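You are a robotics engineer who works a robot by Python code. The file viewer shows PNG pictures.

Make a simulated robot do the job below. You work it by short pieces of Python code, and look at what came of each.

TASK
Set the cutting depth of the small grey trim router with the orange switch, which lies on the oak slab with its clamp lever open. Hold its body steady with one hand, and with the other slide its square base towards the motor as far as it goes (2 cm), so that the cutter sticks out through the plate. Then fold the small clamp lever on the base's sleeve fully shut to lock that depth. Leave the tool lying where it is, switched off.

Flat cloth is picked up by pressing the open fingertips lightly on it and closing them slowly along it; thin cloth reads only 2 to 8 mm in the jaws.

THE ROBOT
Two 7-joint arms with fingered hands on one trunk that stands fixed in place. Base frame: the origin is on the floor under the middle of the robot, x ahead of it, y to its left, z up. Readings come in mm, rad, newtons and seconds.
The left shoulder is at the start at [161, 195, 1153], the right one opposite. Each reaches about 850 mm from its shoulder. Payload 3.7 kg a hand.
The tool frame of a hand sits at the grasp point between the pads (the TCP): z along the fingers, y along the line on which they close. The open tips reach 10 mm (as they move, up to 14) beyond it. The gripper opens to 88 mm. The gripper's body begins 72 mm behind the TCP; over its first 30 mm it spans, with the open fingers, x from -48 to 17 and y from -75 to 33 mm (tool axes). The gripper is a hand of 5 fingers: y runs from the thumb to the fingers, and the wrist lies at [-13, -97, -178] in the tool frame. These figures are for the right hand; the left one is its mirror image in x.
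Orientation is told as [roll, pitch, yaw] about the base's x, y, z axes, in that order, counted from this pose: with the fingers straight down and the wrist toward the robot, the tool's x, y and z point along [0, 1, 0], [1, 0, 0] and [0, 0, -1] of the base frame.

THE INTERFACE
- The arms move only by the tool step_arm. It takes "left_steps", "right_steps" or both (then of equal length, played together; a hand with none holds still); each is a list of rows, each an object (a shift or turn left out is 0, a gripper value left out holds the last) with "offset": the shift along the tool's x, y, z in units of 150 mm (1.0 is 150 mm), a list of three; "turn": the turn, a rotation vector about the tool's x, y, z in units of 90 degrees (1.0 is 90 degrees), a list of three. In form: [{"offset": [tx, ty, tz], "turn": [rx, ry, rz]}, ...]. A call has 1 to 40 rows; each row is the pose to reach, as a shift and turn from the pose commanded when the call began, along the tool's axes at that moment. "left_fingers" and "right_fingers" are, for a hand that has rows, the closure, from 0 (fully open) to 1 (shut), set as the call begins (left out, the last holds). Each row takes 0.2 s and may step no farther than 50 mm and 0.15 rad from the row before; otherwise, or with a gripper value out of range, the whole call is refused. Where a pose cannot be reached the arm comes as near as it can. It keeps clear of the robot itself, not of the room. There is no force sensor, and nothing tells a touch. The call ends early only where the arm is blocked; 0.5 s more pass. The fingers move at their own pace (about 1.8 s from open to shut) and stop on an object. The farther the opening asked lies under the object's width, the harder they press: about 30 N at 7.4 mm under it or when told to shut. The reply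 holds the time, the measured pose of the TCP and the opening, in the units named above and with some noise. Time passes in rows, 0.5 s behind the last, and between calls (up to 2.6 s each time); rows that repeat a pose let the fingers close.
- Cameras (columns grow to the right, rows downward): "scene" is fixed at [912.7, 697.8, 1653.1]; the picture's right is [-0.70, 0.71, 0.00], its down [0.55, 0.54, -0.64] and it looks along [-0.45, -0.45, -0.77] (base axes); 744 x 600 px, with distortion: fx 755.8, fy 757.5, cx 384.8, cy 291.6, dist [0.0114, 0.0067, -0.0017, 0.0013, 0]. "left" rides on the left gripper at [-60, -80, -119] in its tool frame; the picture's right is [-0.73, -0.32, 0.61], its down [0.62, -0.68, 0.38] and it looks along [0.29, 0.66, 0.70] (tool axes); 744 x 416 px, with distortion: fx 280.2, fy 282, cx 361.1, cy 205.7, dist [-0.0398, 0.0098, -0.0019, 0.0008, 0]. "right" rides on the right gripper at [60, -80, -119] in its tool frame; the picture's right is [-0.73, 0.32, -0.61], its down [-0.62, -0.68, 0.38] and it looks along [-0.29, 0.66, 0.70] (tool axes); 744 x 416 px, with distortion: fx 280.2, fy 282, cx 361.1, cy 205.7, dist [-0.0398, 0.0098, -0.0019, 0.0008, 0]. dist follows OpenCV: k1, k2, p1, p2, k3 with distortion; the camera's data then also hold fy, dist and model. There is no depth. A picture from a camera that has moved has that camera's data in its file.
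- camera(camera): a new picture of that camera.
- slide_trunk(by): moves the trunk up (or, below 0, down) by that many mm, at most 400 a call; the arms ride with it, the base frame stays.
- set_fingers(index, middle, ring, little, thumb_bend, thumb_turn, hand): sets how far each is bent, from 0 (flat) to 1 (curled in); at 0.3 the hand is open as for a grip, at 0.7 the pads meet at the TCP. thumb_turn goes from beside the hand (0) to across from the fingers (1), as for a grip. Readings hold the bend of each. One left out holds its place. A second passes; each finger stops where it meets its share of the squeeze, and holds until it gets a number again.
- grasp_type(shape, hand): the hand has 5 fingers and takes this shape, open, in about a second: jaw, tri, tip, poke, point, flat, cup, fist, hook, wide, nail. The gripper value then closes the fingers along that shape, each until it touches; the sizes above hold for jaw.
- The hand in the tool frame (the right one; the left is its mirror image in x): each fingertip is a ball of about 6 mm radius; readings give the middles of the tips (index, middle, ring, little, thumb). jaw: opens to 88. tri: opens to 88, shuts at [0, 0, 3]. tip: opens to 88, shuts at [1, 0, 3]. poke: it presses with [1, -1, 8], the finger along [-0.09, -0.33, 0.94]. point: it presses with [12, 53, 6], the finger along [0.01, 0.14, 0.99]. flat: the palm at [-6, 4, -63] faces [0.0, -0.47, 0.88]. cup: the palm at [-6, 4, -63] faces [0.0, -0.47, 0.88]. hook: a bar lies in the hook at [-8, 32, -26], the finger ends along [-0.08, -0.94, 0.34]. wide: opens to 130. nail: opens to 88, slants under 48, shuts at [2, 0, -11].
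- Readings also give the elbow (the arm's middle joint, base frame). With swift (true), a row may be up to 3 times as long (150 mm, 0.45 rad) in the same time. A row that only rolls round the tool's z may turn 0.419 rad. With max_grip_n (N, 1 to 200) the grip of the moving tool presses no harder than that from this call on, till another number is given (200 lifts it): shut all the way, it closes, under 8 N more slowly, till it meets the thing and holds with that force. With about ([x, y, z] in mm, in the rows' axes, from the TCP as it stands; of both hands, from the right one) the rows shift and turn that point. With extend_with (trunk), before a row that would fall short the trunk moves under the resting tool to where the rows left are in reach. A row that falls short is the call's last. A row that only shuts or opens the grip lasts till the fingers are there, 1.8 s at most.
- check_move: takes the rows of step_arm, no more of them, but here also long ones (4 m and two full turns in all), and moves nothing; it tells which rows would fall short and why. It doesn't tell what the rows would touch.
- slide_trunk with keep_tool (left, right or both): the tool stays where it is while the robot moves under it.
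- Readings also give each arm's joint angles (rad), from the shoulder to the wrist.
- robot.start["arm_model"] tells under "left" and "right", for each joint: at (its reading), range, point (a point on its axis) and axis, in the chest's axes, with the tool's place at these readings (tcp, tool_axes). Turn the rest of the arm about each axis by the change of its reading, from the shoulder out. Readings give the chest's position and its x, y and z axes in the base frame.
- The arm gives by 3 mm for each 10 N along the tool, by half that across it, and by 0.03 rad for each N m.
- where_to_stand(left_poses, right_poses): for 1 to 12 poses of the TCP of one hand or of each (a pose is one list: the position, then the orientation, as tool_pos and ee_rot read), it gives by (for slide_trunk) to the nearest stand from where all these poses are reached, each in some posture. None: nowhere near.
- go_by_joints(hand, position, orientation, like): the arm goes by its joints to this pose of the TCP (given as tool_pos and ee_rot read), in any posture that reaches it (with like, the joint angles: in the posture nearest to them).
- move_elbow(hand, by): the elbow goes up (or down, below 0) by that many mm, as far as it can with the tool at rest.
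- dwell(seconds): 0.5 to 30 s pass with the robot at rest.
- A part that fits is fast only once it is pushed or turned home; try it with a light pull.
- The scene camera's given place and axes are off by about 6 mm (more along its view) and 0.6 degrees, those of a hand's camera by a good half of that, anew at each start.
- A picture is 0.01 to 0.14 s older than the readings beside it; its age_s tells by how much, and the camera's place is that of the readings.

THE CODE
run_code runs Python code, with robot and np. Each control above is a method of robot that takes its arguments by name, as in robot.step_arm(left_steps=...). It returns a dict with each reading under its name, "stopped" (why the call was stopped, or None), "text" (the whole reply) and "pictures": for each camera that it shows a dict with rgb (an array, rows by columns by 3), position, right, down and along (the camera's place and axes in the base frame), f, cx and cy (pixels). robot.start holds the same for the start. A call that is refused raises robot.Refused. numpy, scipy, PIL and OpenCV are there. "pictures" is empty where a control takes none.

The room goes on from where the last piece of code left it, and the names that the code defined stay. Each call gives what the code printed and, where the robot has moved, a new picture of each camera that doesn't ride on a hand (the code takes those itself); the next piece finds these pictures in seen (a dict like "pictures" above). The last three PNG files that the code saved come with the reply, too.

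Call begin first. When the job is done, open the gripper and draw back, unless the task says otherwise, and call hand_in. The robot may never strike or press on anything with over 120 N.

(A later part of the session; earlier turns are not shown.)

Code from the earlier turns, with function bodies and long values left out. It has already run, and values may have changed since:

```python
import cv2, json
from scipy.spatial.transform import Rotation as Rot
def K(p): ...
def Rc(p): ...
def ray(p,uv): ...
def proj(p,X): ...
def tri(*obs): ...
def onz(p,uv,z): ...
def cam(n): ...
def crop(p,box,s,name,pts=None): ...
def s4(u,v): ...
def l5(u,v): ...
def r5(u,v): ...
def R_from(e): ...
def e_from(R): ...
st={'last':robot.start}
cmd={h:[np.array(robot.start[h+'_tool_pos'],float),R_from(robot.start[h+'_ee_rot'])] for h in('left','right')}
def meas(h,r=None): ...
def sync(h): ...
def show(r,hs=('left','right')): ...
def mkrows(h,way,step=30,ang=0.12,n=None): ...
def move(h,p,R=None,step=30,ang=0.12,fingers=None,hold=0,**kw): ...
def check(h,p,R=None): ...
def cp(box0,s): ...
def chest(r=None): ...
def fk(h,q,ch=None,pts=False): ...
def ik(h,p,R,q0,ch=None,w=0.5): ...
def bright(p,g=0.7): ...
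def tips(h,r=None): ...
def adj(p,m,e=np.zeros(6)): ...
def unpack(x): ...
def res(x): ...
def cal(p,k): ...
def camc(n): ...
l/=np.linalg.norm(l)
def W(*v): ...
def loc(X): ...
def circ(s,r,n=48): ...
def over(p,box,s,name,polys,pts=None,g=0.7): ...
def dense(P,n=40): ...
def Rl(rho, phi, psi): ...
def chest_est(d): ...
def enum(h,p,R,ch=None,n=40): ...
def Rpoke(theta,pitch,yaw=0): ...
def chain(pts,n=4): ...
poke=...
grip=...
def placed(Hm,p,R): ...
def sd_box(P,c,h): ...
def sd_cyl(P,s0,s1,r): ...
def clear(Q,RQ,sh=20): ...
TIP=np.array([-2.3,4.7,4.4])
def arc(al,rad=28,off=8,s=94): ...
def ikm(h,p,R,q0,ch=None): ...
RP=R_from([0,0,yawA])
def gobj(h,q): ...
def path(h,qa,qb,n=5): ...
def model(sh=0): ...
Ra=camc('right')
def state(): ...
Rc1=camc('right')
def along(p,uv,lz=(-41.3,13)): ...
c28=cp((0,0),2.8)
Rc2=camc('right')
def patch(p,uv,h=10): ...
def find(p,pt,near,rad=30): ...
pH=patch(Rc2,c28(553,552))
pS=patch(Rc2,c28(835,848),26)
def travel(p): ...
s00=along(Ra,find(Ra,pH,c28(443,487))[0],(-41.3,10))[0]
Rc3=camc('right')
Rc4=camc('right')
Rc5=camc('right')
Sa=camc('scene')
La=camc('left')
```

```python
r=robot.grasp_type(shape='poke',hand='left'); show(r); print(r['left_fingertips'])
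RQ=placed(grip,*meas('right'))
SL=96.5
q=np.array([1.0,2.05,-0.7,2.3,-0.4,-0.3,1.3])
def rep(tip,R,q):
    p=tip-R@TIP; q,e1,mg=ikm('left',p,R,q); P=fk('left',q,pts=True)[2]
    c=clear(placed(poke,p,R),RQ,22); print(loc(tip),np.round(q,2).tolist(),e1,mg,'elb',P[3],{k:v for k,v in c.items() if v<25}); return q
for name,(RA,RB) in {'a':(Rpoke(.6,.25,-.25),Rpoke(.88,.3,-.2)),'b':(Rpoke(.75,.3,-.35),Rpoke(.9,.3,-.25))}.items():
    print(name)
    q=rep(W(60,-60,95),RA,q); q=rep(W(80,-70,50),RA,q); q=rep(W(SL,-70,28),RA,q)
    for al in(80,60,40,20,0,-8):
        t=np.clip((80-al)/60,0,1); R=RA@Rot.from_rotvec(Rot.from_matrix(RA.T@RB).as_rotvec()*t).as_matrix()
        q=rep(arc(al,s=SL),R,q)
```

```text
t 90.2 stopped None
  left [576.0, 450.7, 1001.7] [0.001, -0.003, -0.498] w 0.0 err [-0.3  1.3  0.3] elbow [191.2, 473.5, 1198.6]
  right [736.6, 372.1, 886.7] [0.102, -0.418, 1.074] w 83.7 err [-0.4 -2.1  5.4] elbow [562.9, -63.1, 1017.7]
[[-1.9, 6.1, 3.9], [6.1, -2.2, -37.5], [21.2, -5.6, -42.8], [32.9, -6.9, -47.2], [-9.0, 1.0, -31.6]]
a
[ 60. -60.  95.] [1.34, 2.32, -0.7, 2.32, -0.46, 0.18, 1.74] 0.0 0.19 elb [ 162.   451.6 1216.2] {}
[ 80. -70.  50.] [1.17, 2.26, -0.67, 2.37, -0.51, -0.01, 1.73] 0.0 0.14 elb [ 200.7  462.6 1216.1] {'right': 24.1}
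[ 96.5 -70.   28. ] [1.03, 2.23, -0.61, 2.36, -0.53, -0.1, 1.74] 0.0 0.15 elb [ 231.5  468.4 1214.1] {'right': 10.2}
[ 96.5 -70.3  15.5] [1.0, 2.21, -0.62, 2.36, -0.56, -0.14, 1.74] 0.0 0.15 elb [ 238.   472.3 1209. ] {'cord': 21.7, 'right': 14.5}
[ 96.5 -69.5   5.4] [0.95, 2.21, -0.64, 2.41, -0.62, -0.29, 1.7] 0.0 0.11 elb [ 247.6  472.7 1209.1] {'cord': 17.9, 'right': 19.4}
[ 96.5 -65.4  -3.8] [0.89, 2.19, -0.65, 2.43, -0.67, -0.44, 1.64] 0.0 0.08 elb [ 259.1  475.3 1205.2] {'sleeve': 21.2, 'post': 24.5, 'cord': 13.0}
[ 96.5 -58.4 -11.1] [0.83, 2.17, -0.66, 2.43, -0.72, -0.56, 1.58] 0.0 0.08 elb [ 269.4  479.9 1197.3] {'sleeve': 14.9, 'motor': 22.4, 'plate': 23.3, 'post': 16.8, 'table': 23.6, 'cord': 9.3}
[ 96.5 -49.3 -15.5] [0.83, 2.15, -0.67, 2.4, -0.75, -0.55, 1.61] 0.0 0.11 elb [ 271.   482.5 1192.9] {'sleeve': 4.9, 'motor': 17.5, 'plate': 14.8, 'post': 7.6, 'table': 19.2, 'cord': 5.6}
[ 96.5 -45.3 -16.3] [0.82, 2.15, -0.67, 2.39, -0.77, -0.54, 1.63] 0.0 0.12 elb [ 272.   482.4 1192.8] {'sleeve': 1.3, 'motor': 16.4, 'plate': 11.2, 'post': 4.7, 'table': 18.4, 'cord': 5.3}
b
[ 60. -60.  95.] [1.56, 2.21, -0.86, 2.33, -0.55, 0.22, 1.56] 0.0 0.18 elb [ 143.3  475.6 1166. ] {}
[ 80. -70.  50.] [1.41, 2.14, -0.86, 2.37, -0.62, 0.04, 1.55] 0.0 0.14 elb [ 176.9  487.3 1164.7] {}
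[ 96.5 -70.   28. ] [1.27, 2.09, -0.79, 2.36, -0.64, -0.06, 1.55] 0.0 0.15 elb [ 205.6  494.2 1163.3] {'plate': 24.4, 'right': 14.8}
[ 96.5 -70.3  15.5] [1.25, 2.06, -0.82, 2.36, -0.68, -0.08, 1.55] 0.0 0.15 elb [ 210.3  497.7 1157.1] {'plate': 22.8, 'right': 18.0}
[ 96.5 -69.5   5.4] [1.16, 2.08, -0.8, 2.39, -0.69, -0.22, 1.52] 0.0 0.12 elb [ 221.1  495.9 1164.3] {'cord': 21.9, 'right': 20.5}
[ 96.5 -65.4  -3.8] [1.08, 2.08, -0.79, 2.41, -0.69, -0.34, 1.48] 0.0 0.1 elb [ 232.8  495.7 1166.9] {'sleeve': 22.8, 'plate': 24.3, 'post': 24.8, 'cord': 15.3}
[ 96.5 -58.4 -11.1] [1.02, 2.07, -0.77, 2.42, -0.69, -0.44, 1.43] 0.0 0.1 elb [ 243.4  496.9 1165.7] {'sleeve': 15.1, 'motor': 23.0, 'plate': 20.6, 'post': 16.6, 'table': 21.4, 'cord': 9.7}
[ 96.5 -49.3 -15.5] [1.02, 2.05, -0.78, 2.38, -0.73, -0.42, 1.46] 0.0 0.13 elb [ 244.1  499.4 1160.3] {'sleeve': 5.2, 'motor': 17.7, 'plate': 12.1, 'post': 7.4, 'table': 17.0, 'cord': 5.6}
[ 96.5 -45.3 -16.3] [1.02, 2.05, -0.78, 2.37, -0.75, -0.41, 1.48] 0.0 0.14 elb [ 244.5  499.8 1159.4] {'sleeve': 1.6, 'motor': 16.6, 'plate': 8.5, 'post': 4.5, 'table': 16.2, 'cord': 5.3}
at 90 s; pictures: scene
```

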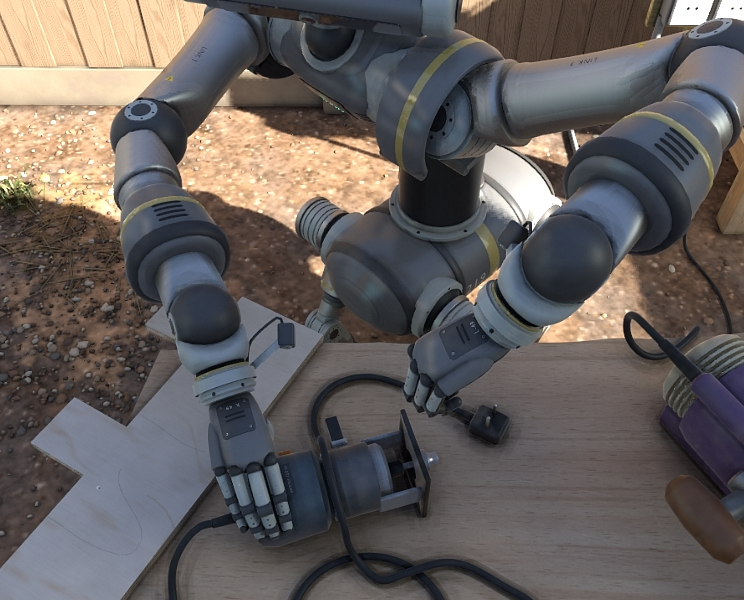

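```python
cr,cd,ca=np.array([-0.73,-0.32,0.61]),np.array([0.62,-0.68,0.38]),np.array([0.29,0.66,0.70])
camB=np.array([np.array([-60,-80,-119])+i*22*cr+j*15*cd+k*ca for i in(-1,1) for j in(-1,1) for k in(0,-26)])
for par in[(.88,.3,-.2),(.85,.25,-.25),(.82,.3,-.15),(.82,.25,-.2),(.8,.3,-.2)]:
    R=Rpoke(*par); tip=arc(-4,s=SL); C=loc(tip-R@TIP+camB@R.T); print(par,C[C[:,2].argmin()],clear(placed(poke,tip-R@TIP,R),RQ,22))
RB=Rpoke(.85,.25,-.25)
q0=np.array(st['last']['left_joint angles'])
qP=rep(W(70,-62,75),Rpoke(.8,.28,-.33),np.array([1.2,2.15,-0.75,2.35,-0.55,-0.2,1.55]))
path('left',q0,qP)
for t in np.linspace(0,1,6): print(clear(placed(poke,*fk('left',q0+(qP-q0)*t)),RQ,22))
```

```text
(0.88, 0.3, -0.2) [ -37.1 -142.2  -24.9] {'sleeve': 3.1, 'motor': 16.9, 'plate': 13.0, 'post': 6.0, 'table': 18.7, 'switch': 43.1, 'plug': 45.8, 'cord': 5.6, 'right': 42.0}
(0.85, 0.25, -0.25) [ -38.4 -140.7  -17.7] {'sleeve': 2.4, 'motor': 14.8, 'plate': 12.2, 'post': 6.6, 'table': 25.7, 'switch': 41.9, 'plug': 44.3, 'cord': 3.6, 'right': 41.8}
(0.82, 0.3, -0.15) [ -32.2 -149.1  -17.8] {'sleeve': 1.2, 'motor': 16.2, 'plate': 14.9, 'post': 5.5, 'table': 25.2, 'switch': 42.7, 'plug': 52.1, 'cord': 5.1, 'right': 42.6}
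(0.82, 0.25, -0.2) [ -33.6 -147.3  -14. ] {'sleeve': 1.6, 'motor': 14.6, 'plate': 14.6, 'post': 6.6, 'table': 29.1, 'switch': 41.6, 'plug': 51.6, 'cord': 3.5, 'right': 41.7}
(0.8, 0.3, -0.2) [ -37.2 -142.5  -15.4] {'sleeve': -0.1, 'motor': 15.4, 'plate': 11.5, 'post': 5.0, 'table': 27.3, 'switch': 42.6, 'plug': 45.2, 'cord': 4.4, 'right': 43.6}
[ 70. -62.  75.] [1.43, 2.21, -0.83, 2.39, -0.59, 0.04, 1.55] 0.0 0.13 elb [ 161.3  473.9 1181.5] {}
0.0 tcp [ 577.   450.1 1000.9] elb [ 191.2  471.6 1199.5] wr [ 497.2  507.1 1178.5] cam [ 477.6  435.4 1119.5]
0.25 tcp [591.4 432.4 981.9] elb [ 183.6  472.3 1195.5] wr [ 488.4  486.4 1148.1] cam [ 470.5  423.7 1079.1]
0.5 tcp [602.  413.1 968.5] elb [ 176.1  472.9 1191.2] wr [ 476.2  464.1 1119.4] cam [ 464.8  411.  1041.5]
0.75 tcp [608.1 393.3 961.3] elb [ 168.6  473.4 1186.5] wr [ 461.   440.2 1093. ] cam [ 460.   397.  1008.5]
1.0 tcp [608.8 374.2 960.1] elb [ 161.3  473.9 1181.5] wr [ 442.8  414.8 1069.6] cam [455.  381.9 981.4]
{'sleeve': 103.4, 'motor': 135.0, 'plate': 77.8, 'post': 113.5, 'table': 165.0, 'switch': 178.8, 'plug': 139.4, 'cord': 125.0, 'right': 134.3}
{'sleeve': 83.2, 'motor': 114.1, 'plate': 61.5, 'post': 96.0, 'table': 149.5, 'switch': 155.7, 'plug': 134.1, 'cord': 103.4, 'right': 112.2}
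{'sleeve': 68.5, 'motor': 97.2, 'plate': 50.5, 'post': 83.0, 'table': 137.0, 'switch': 136.0, 'plug': 128.4, 'cord': 85.8, 'right': 90.8}
{'sleeve': 60.8, 'motor': 85.4, 'plate': 46.4, 'post': 74.3, 'table': 128.0, 'switch': 120.7, 'plug': 120.5, 'cord': 74.1, 'right': 71.2}
{'sleeve': 60.9, 'motor': 79.5, 'plate': 47.2, 'post': 71.3, 'table': 122.6, 'switch': 110.0, 'plug': 110.8, 'cord': 69.1, 'right': 54.6}
{'sleeve': 67.5, 'motor': 80.3, 'plate': 49.5, 'post': 74.4, 'table': 119.9, 'switch': 105.4, 'plug': 97.8, 'cord': 69.8, 'right': 41.9}
at 90 s; pictures: none, as the robot has not moved
```

```python
RB=Rpoke(.87,.28,-.22)
try:
    gobj('left',qP)
    q2=rep(W(82,-68,42),Rpoke(.85,.28,-.28),np.array([1.1,2.15,-0.75,2.4,-0.6,-0.25,1.55]))
except robot.Refused as e: print('refused',e)
state()
Rd=camc('right'); over(Rd,(0,0,520,416),2.8,'r.png',[],tips('left'))
La=camc('left'); over(La,(200,0,744,416),2.5,'l.png',model(22),tips('left'))
```

```text
t 91.8 stopped None
  left [608.4, 374.7, 959.4] [0.822, -0.197, -1.032] w 0.0 err [-0.4  0.5 -0.7] elbow [159.3, 478.4, 1178.4]
[1.44, 2.208, -0.84, 2.384, -0.656, 0.042, 1.613]
[ 82. -68.  42.] [1.2, 2.22, -0.78, 2.45, -0.67, -0.25, 1.58] 0.0 0.06 elb [ 199.8  472.1 1201.5] {'right': 23.9}
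   left loc [ 63.8 -60.3  78. ] err [-0.6  0.3 -0.7] rot [0.0, -0.004, -0.001] tips [[65.6, -60.6, 74.1], [44.0, -75.9, 108.2], [43.3, -81.7, 96.7]]
   right loc [177.6  -1.5   5.3] err [ 0.5 -2.1  5.4] rot [-0.004, 0.002, 0.001] tips [[173.8, 44.7, 25.0], [187.3, 42.7, 19.4], [178.4, -42.2, -16.0]]
at 92 s; pictures: scene, r.png, l.png
```

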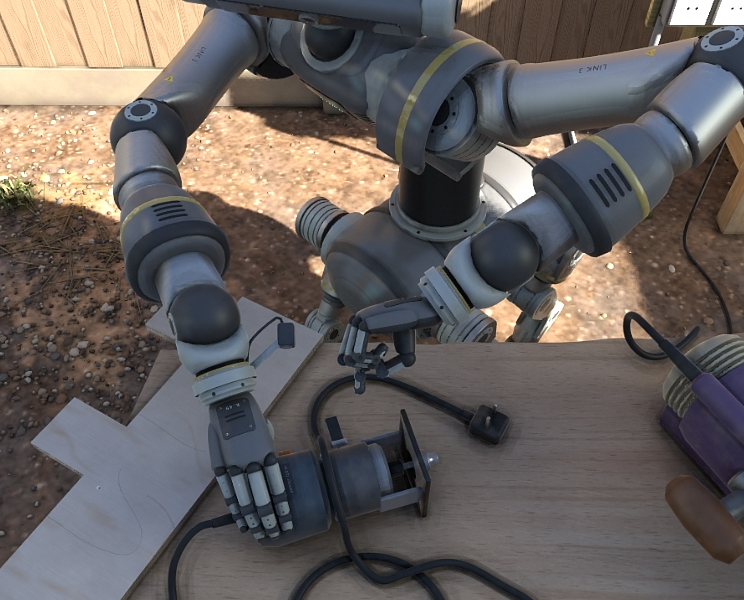

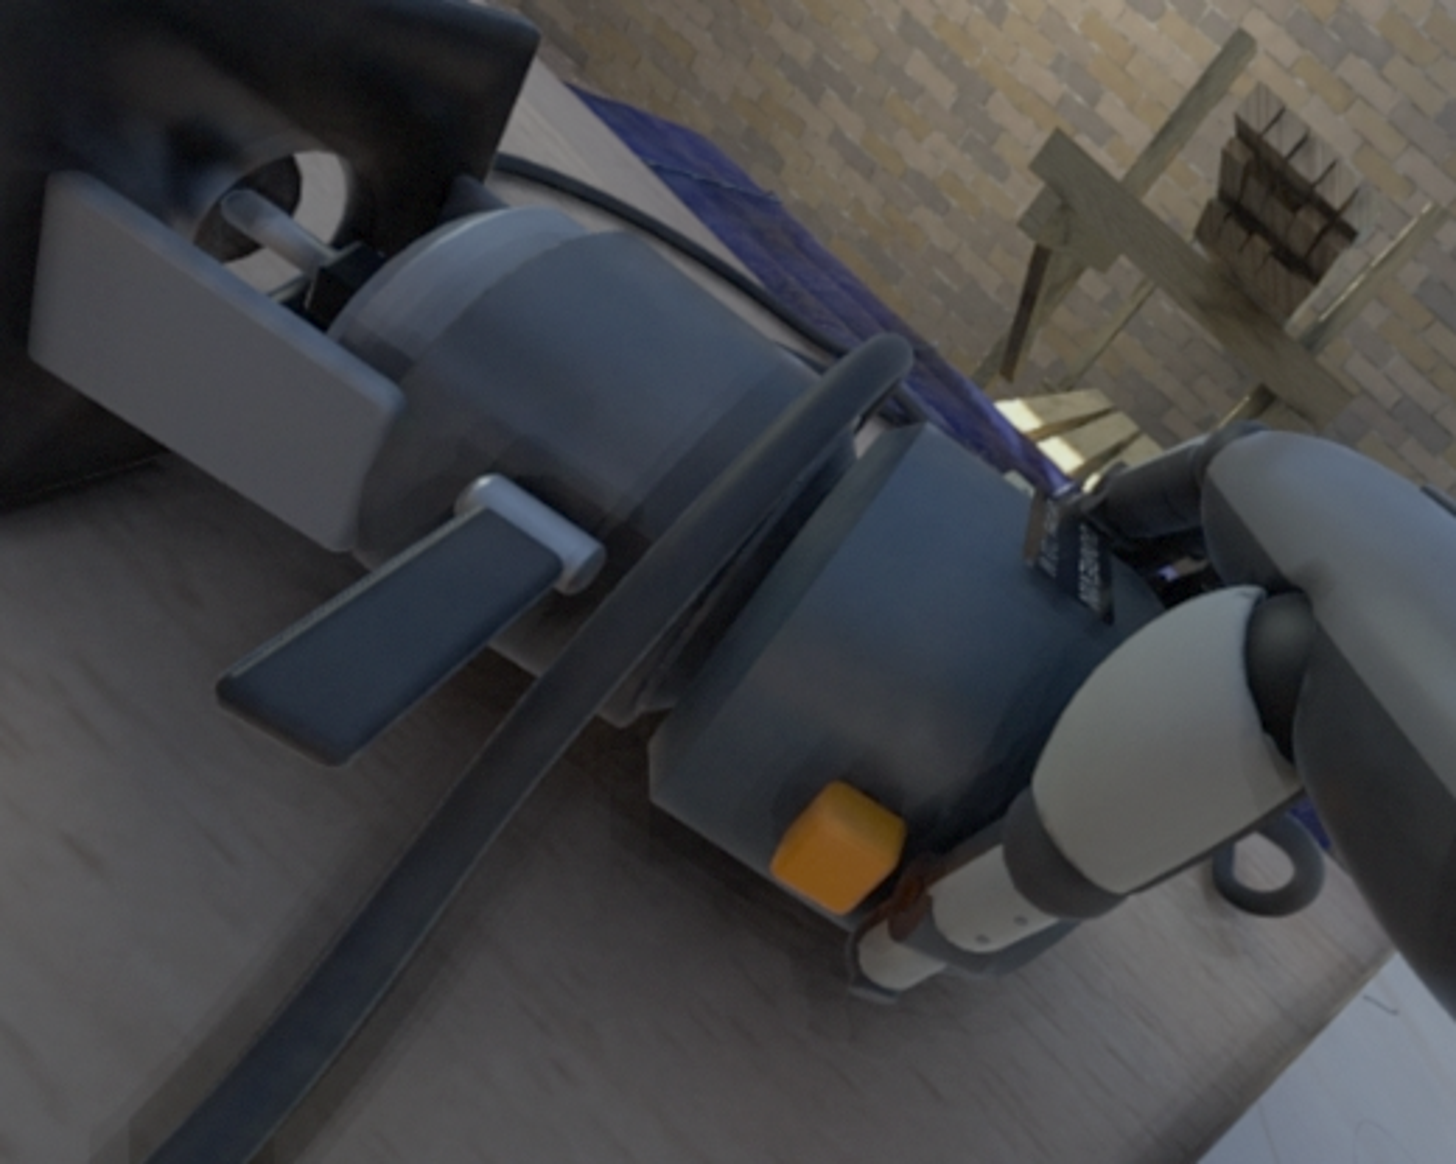

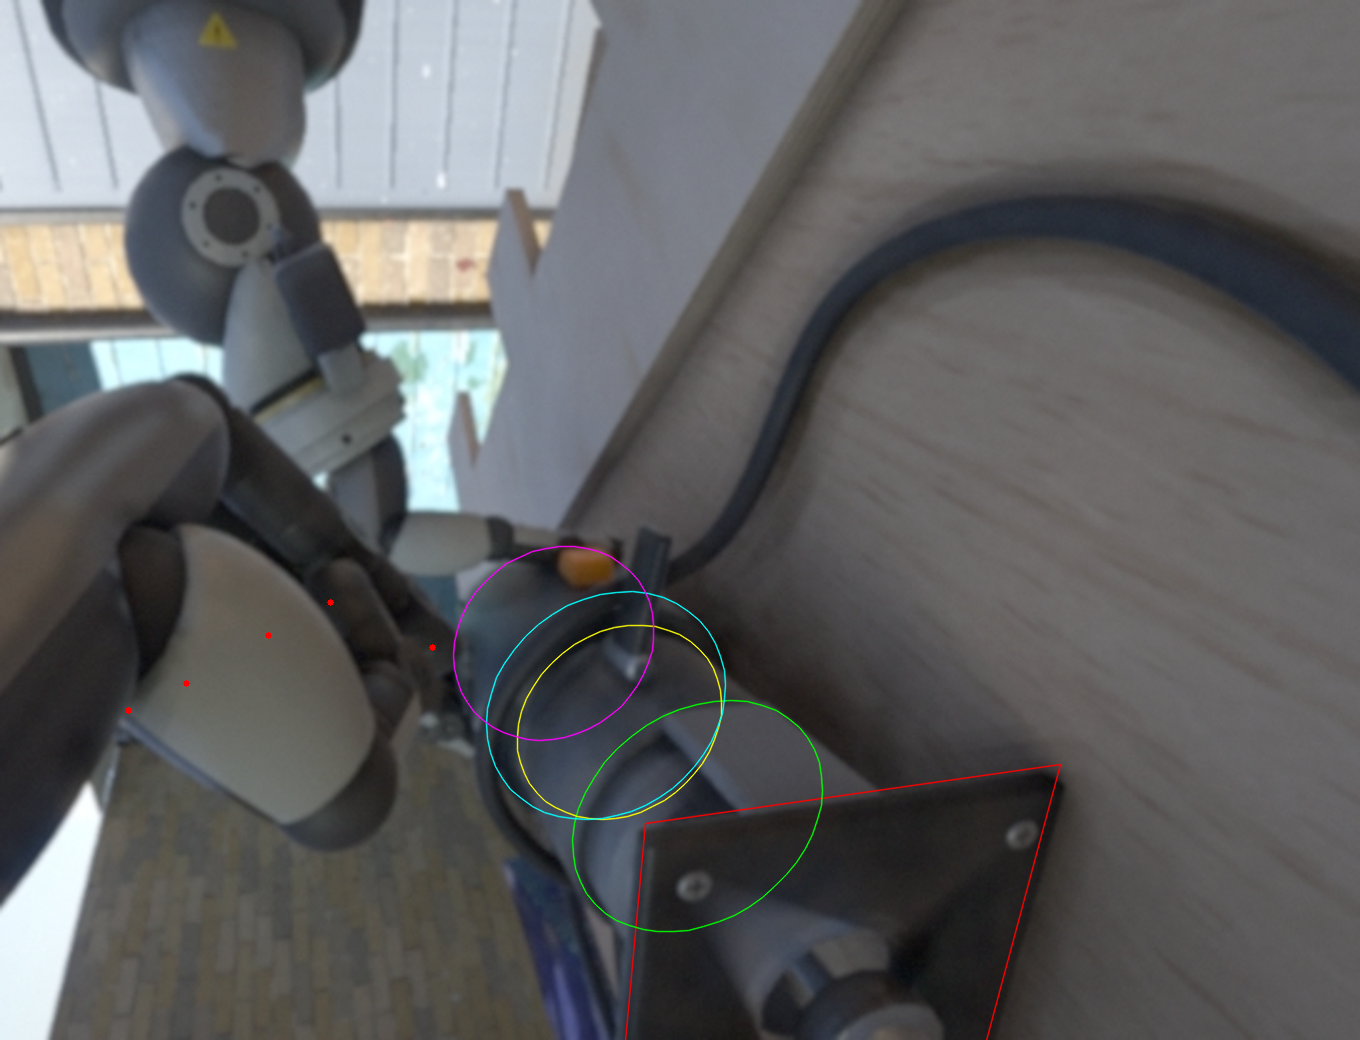

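```python
print(st['last']['left_fingertips'],st['last']['left_bend'])
c25=cp((200,0),2.5)
Sa=camc('scene')
print('hinge L/R',loc(tri((La,c25(624,655)),(Rd,c28(530,533)))[0]),'tipB',loc(tri((La,c25(671,538)),(Rd,c28(215,690)))[0]),'tipM',loc(tri((La,c25(643,527)),(Rd,c28(335,766)))[0]))
RB=Rpoke(.85,.28,-.26)
way=[(W(85,-68,45)-RB@TIP,RB),(W(SL,-68,30)-RB@TIP,RB)]+[(arc(al,s=SL)+2*l-RB@TIP,RB) for al in(80,60,40,20,0,-8)]
rows,_,_=mkrows('left',way,15,.1); print(robot.check_move(left_steps=rows)['text'])
```

```text
[[-2.6, 0.9, 3.3], [7.1, -3.0, -38.6], [21.5, -5.9, -46.0], [30.9, -6.9, -51.5], [-5.2, -3.0, -34.5]] [0.71, 0.93, 0.95, 0.96, 1.0, 1.0]
hinge L/R [ 96.7 -38.8  11.7] tipB [ 89.8 -75.1   4.3] tipM [103.  -75.3   5.2]
every row is in reach
left fingertips at the last pose, as now bent (base frame): [[642.0, 377.0, 866.0], [615.0, 370.0, 898.0], [615.0, 377.0, 913.0], [615.0, 381.0, 924.0], [612.0, 366.0, 887.0]]
at 92 s; pictures: scene
```

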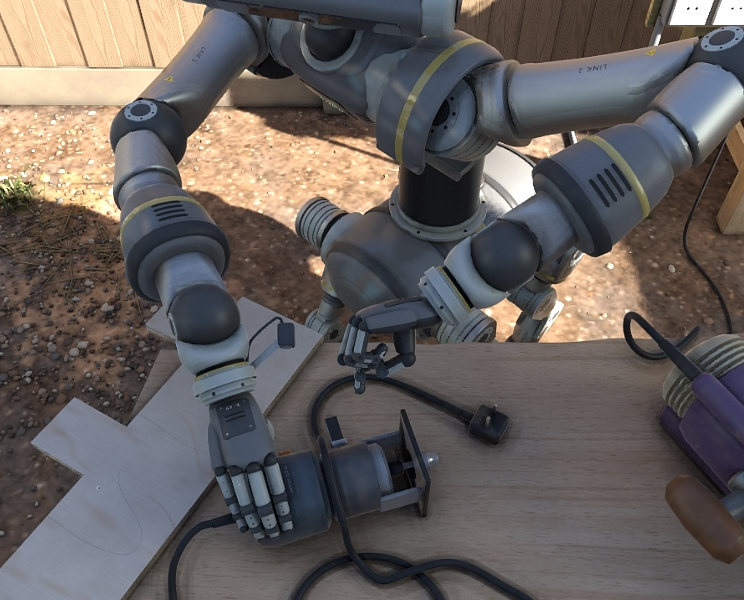

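```python
TIP=np.array([-2.6,0.9,3.3]); Hh=np.array([-39.3,11.7]); SL=96.5
RB=Rpoke(.85,.31,-.22)
for al in(80,40,0,-6):
    tip=arc(al,s=SL); print(al,loc(tip),clear(placed(poke,tip-RB@TIP-2*l,RB),RQ,22),loc(tip-RB@TIP+camB@RB.T)[:,2].min().round(1))
r=move('left',W(85,-68,45)-RB@TIP,RB,step=12,ang=.05); print(r['left_joint angles'])
r=move('left',W(SL,-67,27)-RB@TIP,RB,step=8); print(r['left_joint angles']); state()
def look():
    global Rd,La,Sa
    Rd=camc('right'); over(Rd,(0,0,400,330),3.5,'r.png',[],tips('left')[:1])
    La=camc('left'); over(La,(270,130,540,380),4.5,'l.png',[],tips('left')[:1],g=.55)
    Sa=camc('scene'); over(Sa,(260,330,460,530),5,'s.png',[],tips('left')[:1])
look()
```

```text
80 [ 96.5 -68.3  14.7] {'sleeve': 40.0, 'motor': 40.3, 'plate': 34.1, 'post': 41.9, 'table': 52.2, 'switch': 52.0, 'plug': 71.8, 'cord': 26.0, 'right': 11.2} 8.9
40 [ 96.5 -63.4  -4.6] {'sleeve': 23.5, 'motor': 26.2, 'plate': 29.6, 'post': 26.6, 'table': 32.9, 'switch': 45.5, 'plug': 61.9, 'cord': 13.6, 'right': 22.7} -10.4
0 [ 96.5 -47.3 -16.3] {'sleeve': 3.6, 'motor': 13.3, 'plate': 15.0, 'post': 9.2, 'table': 21.2, 'switch': 39.4, 'plug': 44.8, 'cord': 1.5, 'right': 39.8} -22.1
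-6 [ 96.5 -44.3 -17. ] {'sleeve': 0.9, 'motor': 12.5, 'plate': 12.5, 'post': 7.4, 'table': 20.5, 'switch': 39.3, 'plug': 41.9, 'cord': 1.3, 'right': 42.1} -22.8
t 92.9 stopped None
  left [622.5, 359.0, 929.9] [0.875, -0.201, -0.952] w 0.0 err [ 0.8  0.3 -0.4] elbow [213.2, 467.4, 1214.9]
[1.119, 2.239, -0.716, 2.471, -0.593, -0.332, 1.564]
t 93.9 stopped None
  left [632.1, 354.8, 911.3] [0.875, -0.203, -0.952] w 0.0 err [-0.2  0.7 -1. ] elbow [238.2, 477.7, 1201.9]
[1.021, 2.19, -0.668, 2.454, -0.574, -0.394, 1.517]
   left loc [ 94.1 -66.5  29.9] err [-0.5  0.5 -1. ] rot [0.001, -0.001, 0.001] tips [[96.0, -66.5, 26.0], [75.0, -85.1, 58.8], [75.1, -90.4, 47.0]]
   right loc [177.8  -1.4   5.4] err [ 0.7 -2.   5.5] rot [-0.005, 0.003, 0.0] tips [[172.6, 45.3, 24.3], [187.5, 42.8, 19.5], [178.1, -42.2, -16.3]]
at 94 s; pictures: scene, r.png, l.png, s.png
```

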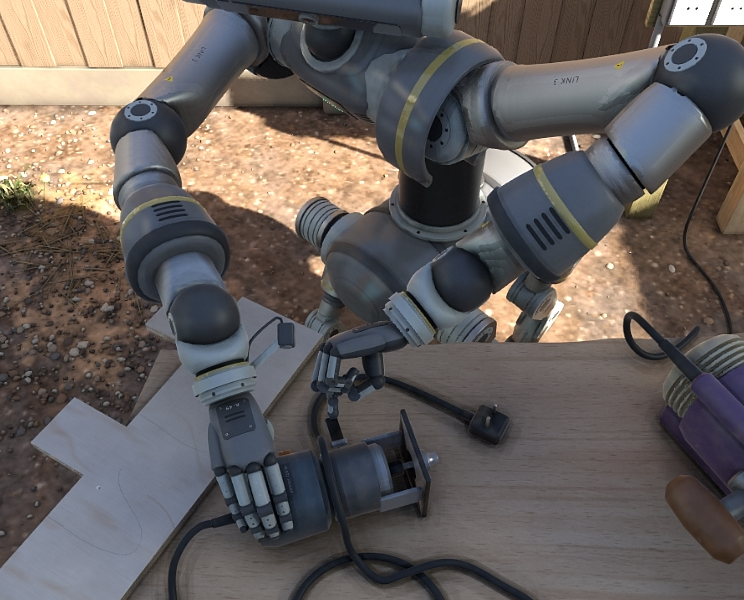

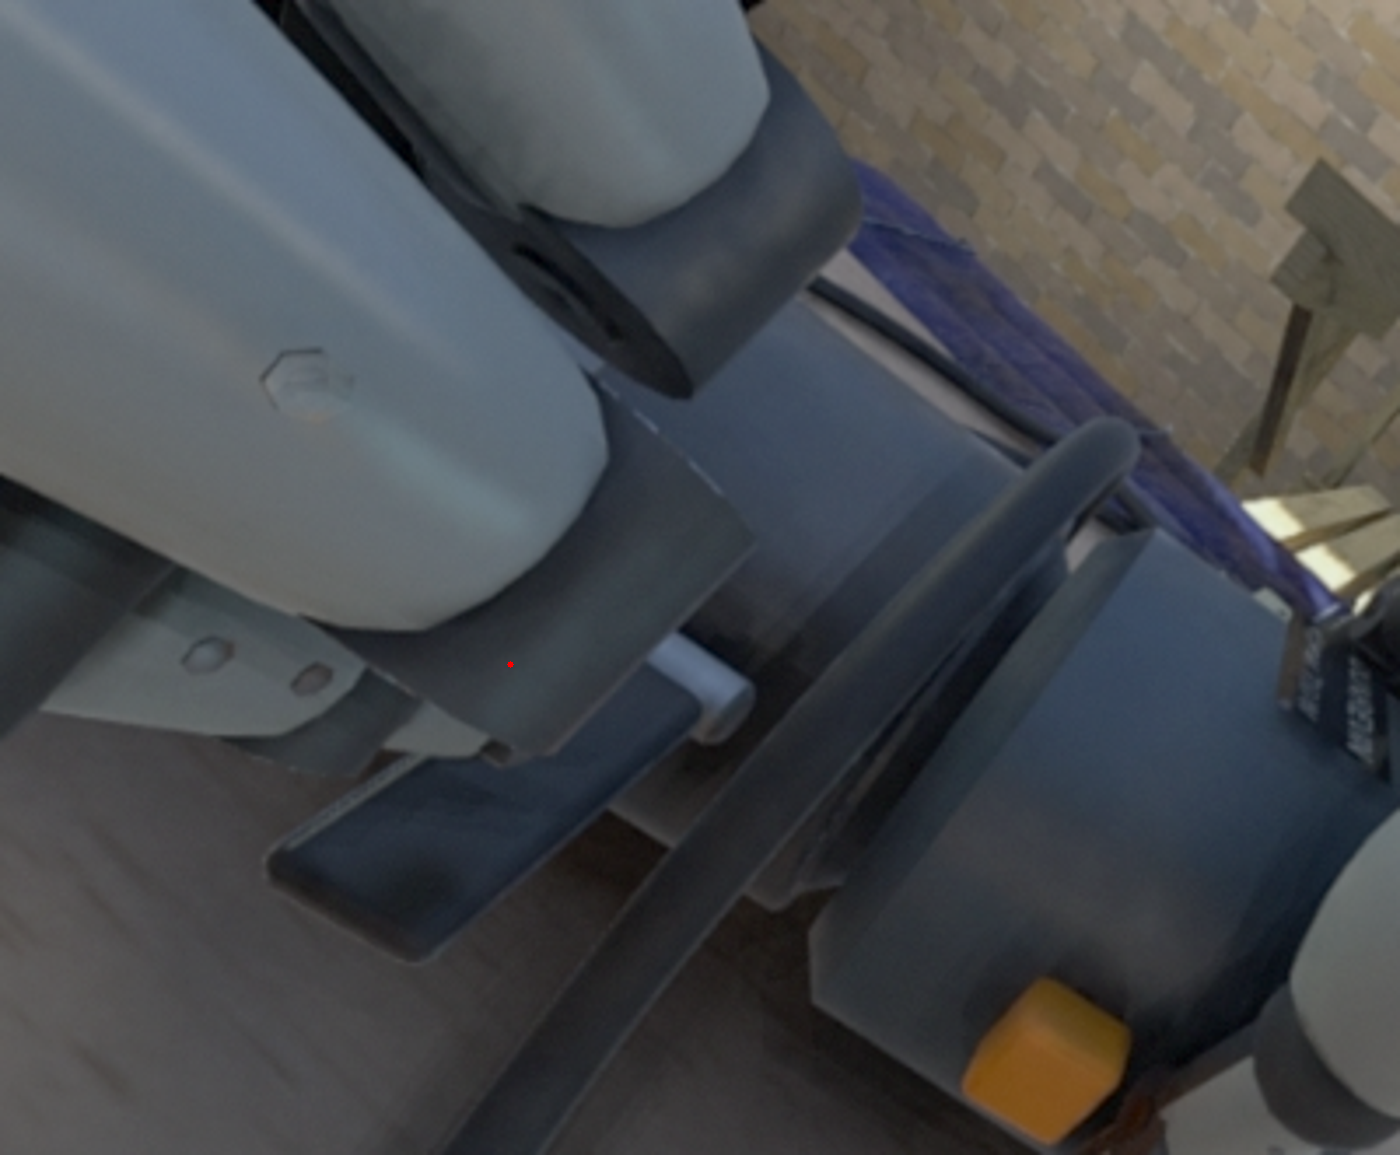

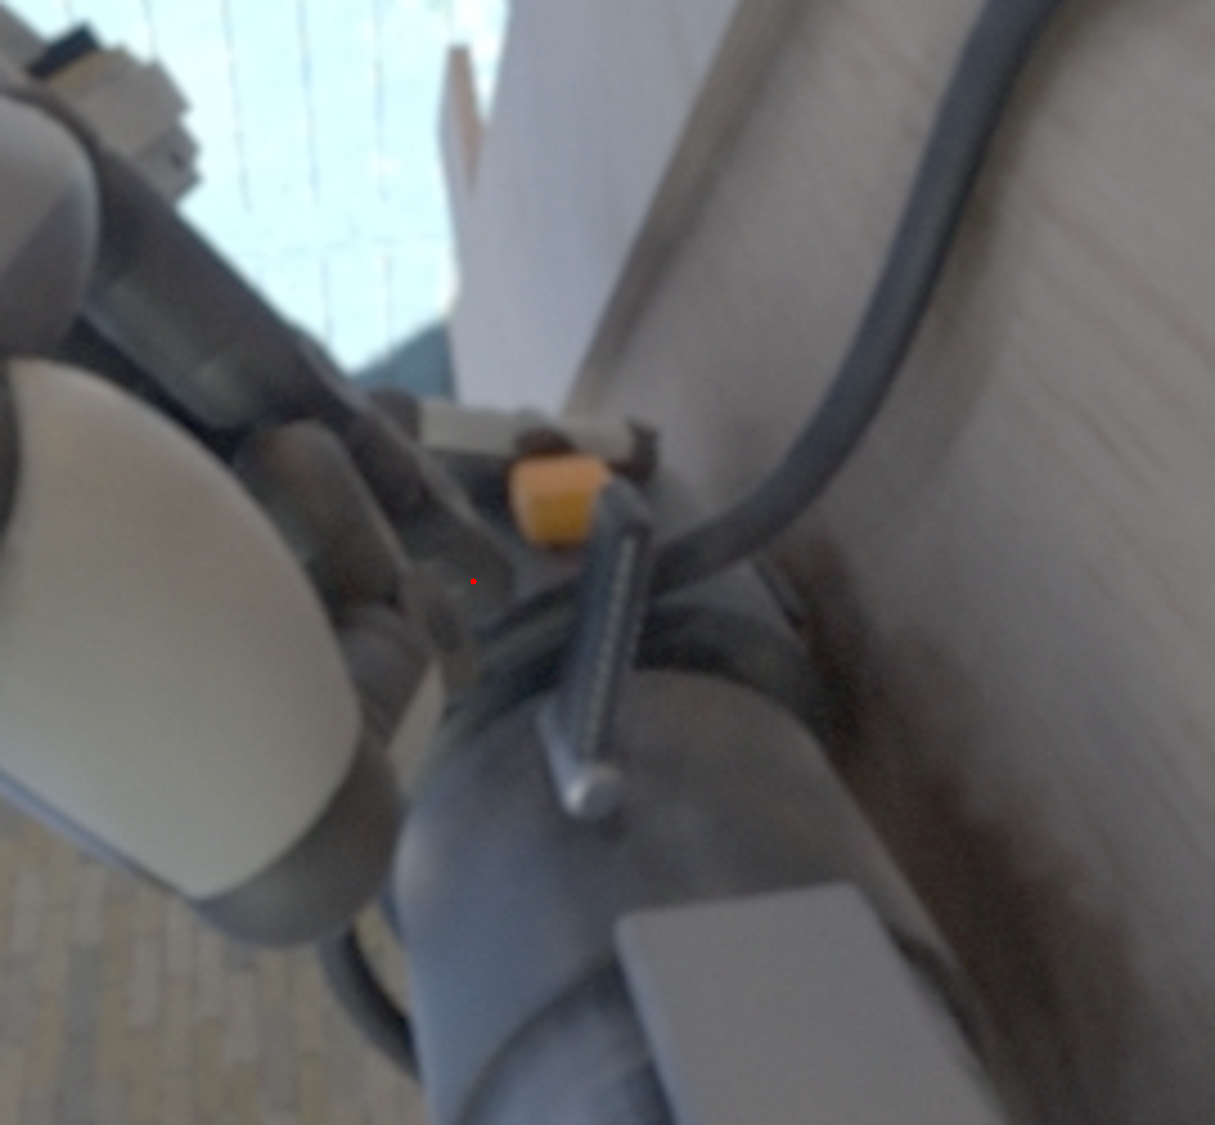

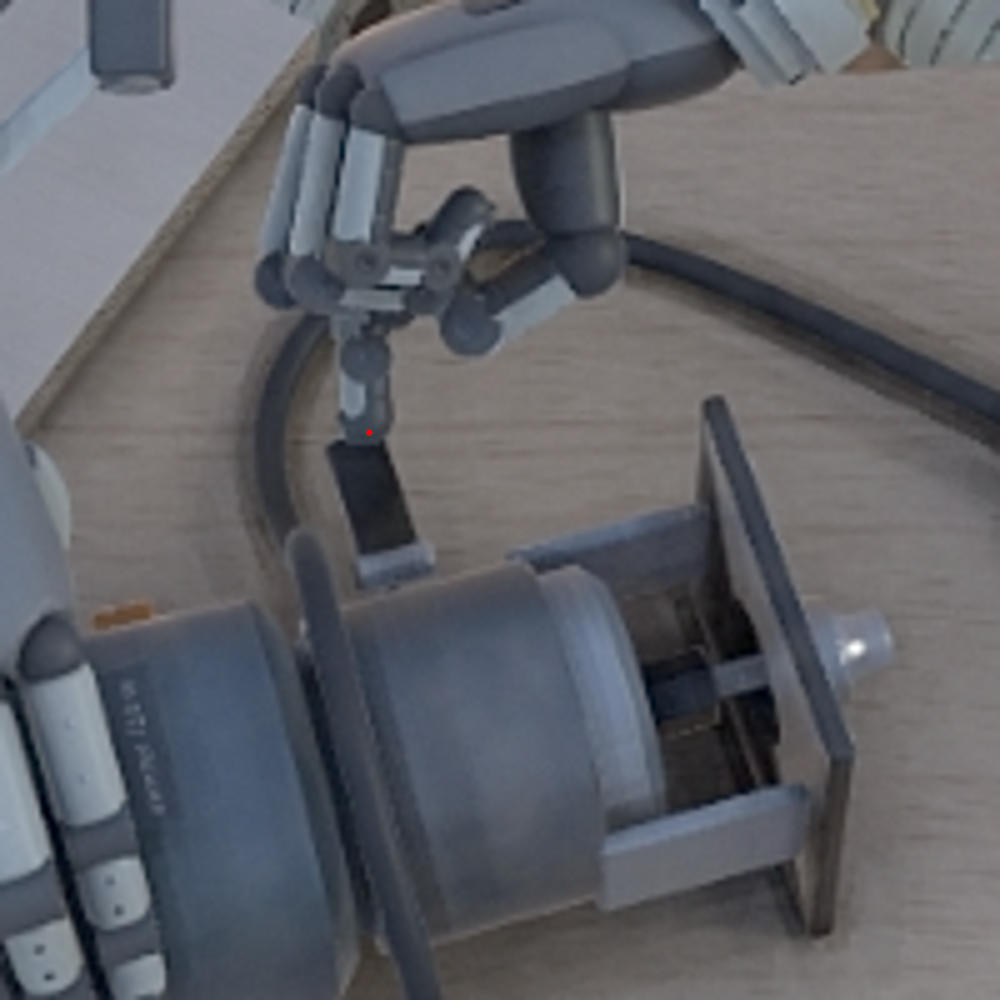

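```python
cS5=cp((260,330),5)
pl,Rl_=meas('left')
def intool(uv,x):
    o,d=ray(Sa,cS5(*uv)); o=Rl_.T@(o-pl); d=Rl_.T@d; return o+d*(x-o[0])/d[0]
for n,uv,x in[('midPIP',(274,280),7),('ringPIP',(312,287),22),('litPIP',(366,262),37),('litDIP',(440,268),35),('thIP',(470,325),-3),('thMCP',(590,260),-2),('idxDIP',(365,358),-4),('idxtip',(365,418),-2.6),('midMCP',(318,85),6),('ringMCP',(340,88),23),('litMCP',(375,108),40),('thCMC',(555,125),-2)]:
    print(n,intool(uv,x))
```

```text
midPIP [  7.   30.  -25.8]
ringPIP [ 22.   21.8 -28.7]
litPIP [ 37.   12.3 -39. ]
litDIP [ 35.   -3.3 -41.3]
thIP [ -3.  -14.8 -25.4]
thMCP [ -2.  -36.9 -46.2]
idxDIP [ -4.    6.  -12.3]
idxtip [-2.6  2.6  0.4]
midMCP [  6.   31.6 -69.6]
ringMCP [ 23.   26.9 -71.9]
litMCP [ 40.   18.8 -71.3]
thCMC [ -2.  -21.7 -73.4]
at 94 s; pictures: none, as the robot has not moved
```

```python
common2=[chain([[x,y,-70,7.5],[13+(x-13)*.6,-32,-103,12]]) for x,y in((-11,28),(6,31),(23,27),(40,19))]+[chain([[13,-55,-122,38],[13,-97,-178,46]]),chain([[-63,-87,-127,21],[-25,-78,-140,8]])]
def pokeM(tip):
    dy=tip[1]-1
    return np.concatenate(common2+[chain([[-4,5+dy*.9,-11,6],[-7,15+dy*.6,-28,6.5],[-11,28,-70,7]]),chain([[6,31,-70,7],[7,30,-26,7],[7,6,-26,6]]),chain([[23,27,-72,7],[22,22,-29,7],[22,0,-31,6]]),chain([[40,19,-71,6],[37,12,-39,6],[35,-3,-41,6]]),chain([[-2,-22,-73,13],[-2,-37,-46,9],[-3,-15,-25,7.5],[-5,-3,-34,6]])])
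pr,Rr=meas('right')
RQ=np.concatenate([placed(np.concatenate(common2)*[-1,1,1,1],pr,Rr)])
for tipv in([-2.6,.9,3.3],[-3,13,6],[-3.3,21,6.5]):
  tipv=np.array(tipv)
  for par in[(.85,.31,-.22),(.85,.4,-.22),(.8,.45,-.1),(.85,.31,-.35),(.85,.2,-.22)]:
    R=Rpoke(*par); cs=[clear(placed(pokeM(tipv),arc(al,s=SL)-R@tipv-2*l,R),RQ,22) for al in(90,60,30,0,-5)]
    c={k:min(x[k] for x in cs) for k in cs[0]}
    print(tipv,par,{k:v for k,v in c.items() if v<25},loc(arc(0,s=SL)-R@tipv+camB@R.T)[:,2].min().round(1),ikm('left',arc(70,s=SL)-R@tipv,R,np.array(st['last']['left_joint angles']))[2])
```

```text
[-2.6  0.9  3.3] (0.85, 0.31, -0.22) {'sleeve': 14.2, 'motor': 22.7, 'plate': 13.1, 'post': 12.6, 'table': 24.9, 'cord': 8.5, 'right': 12.7} -22.1 0.06
[-2.6  0.9  3.3] (0.85, 0.4, -0.22) {'sleeve': 12.4, 'plate': 8.6, 'post': 10.1, 'table': 17.3, 'cord': 10.9, 'right': 19.4} -28.8 0.1
[-2.6  0.9  3.3] (0.8, 0.45, -0.1) {'sleeve': 12.1, 'motor': 23.8, 'plate': 11.8, 'post': 12.2, 'table': 17.9, 'cord': 9.4, 'right': 17.0} -27.3 0.07
[-2.6  0.9  3.3] (0.85, 0.31, -0.35) {'sleeve': 10.8, 'motor': 24.5, 'plate': 6.9, 'post': 6.9, 'table': 24.9, 'cord': 10.2, 'right': 19.3} -22.1 0.13
[-2.6  0.9  3.3] (0.85, 0.2, -0.22) {'sleeve': 16.3, 'motor': 19.7, 'plate': 18.9, 'post': 15.0, 'cord': 5.8, 'right': 5.1} -14.6 0.03
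[-3 13  6] (0.85, 0.31, -0.22) {'sleeve': 11.0, 'plate': 4.6, 'post': 8.8, 'table': 24.5, 'cord': 12.5, 'right': 24.7} -22.5 0.06
[-3 13  6] (0.85, 0.4, -0.22) {'sleeve': 8.4, 'plate': -0.4, 'post': 5.6, 'table': 16.2, 'cord': 14.2} -30.0 0.1
[-3 13  6] (0.8, 0.45, -0.1) {'sleeve': 8.4, 'plate': 4.3, 'post': 7.3, 'table': 16.2, 'cord': 13.3} -29.0 0.07
[-3 13  6] (0.85, 0.31, -0.35) {'sleeve': 8.1, 'plate': -4.2, 'post': 1.6, 'table': 24.5, 'plug': 22.6, 'cord': 14.4} -22.5 0.13
[-3 13  6] (0.85, 0.2, -0.22) {'sleeve': 13.9, 'plate': 11.0, 'post': 12.2, 'cord': 9.8, 'right': 16.4} -14.1 0.02
[-3.3 21.   6.5] (0.85, 0.31, -0.22) {'sleeve': 8.9, 'plate': 0.9, 'post': 5.5, 'table': 23.4, 'cord': 13.7} -23.6 0.06
[-3.3 21.   6.5] (0.85, 0.4, -0.22) {'sleeve': 7.1, 'plate': -4.1, 'post': 1.9, 'table': 14.7, 'plug': 24.5, 'cord': 15.1} -31.5 0.11
[-3.3 21.   6.5] (0.8, 0.45, -0.1) {'sleeve': 7.4, 'plate': 0.8, 'post': 4.0, 'table': 14.3, 'cord': 14.4} -30.9 0.07
[-3.3 21.   6.5] (0.85, 0.31, -0.35) {'sleeve': 5.4, 'plate': -8.4, 'post': -2.1, 'table': 23.4, 'plug': 18.2, 'cord': 15.2} -23.6 0.14
[-3.3 21.   6.5] (0.85, 0.2, -0.22) {'sleeve': 11.6, 'plate': 7.2, 'post': 9.5, 'cord': 12.0, 'right': 24.2} -14.6 0.02
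at 94 s; pictures: none, as the robot has not moved
```

```python
def follow(h,way,step=3,hold=0,**kw):
    rows,pa,Ra_=mkrows(h,way,step,.05); rows+=[rows[-1]]*hold
    r=robot.step_arm(**{h+'_steps':rows},**kw); cmd[h]=[pa,Ra_]; show(r,(h,))
    if r['stopped']: print(r['text']); sync(h)
    return r
r=follow('left',[(arc(al,rad=27,s=SL)-RB@TIP,RB) for al in(85,75,65,55,45)],3); state(); print(r['left_fingertips'][0],r['left_joint angles'])
look(); travel(Rd)
```

```text
t 96.7 stopped None
  left [633.8, 355.3, 884.2] [0.875, -0.201, -0.952] w 0.0 err [ 0.1 -1.4  0.6] elbow [249.5, 492.0, 1182.8]
   left loc [ 95.4 -65.3   2.8] err [ 0.8 -1.2  0.6] rot [0.002, 0.001, 0.001] tips [[97.3, -65.2, -1.1], [76.3, -83.9, 31.7], [76.4, -89.2, 19.9]]
   right loc [177.7  -1.5   5.5] err [ 0.6 -2.1  5.6] rot [-0.005, 0.005, 0.001] tips [[172.5, 45.2, 24.4], [187.4, 42.8, 19.6], [178.1, -42.2, -16.2]]
[-2.6, 0.9, 3.3] [0.97, 2.112, -0.693, 2.436, -0.604, -0.443, 1.464]
hinge [208.4 203.9] 0.95 switch [298.8 302.8] 0.99 travel 21.6
at 97 s; pictures: scene, r.png, l.png, s.png
```

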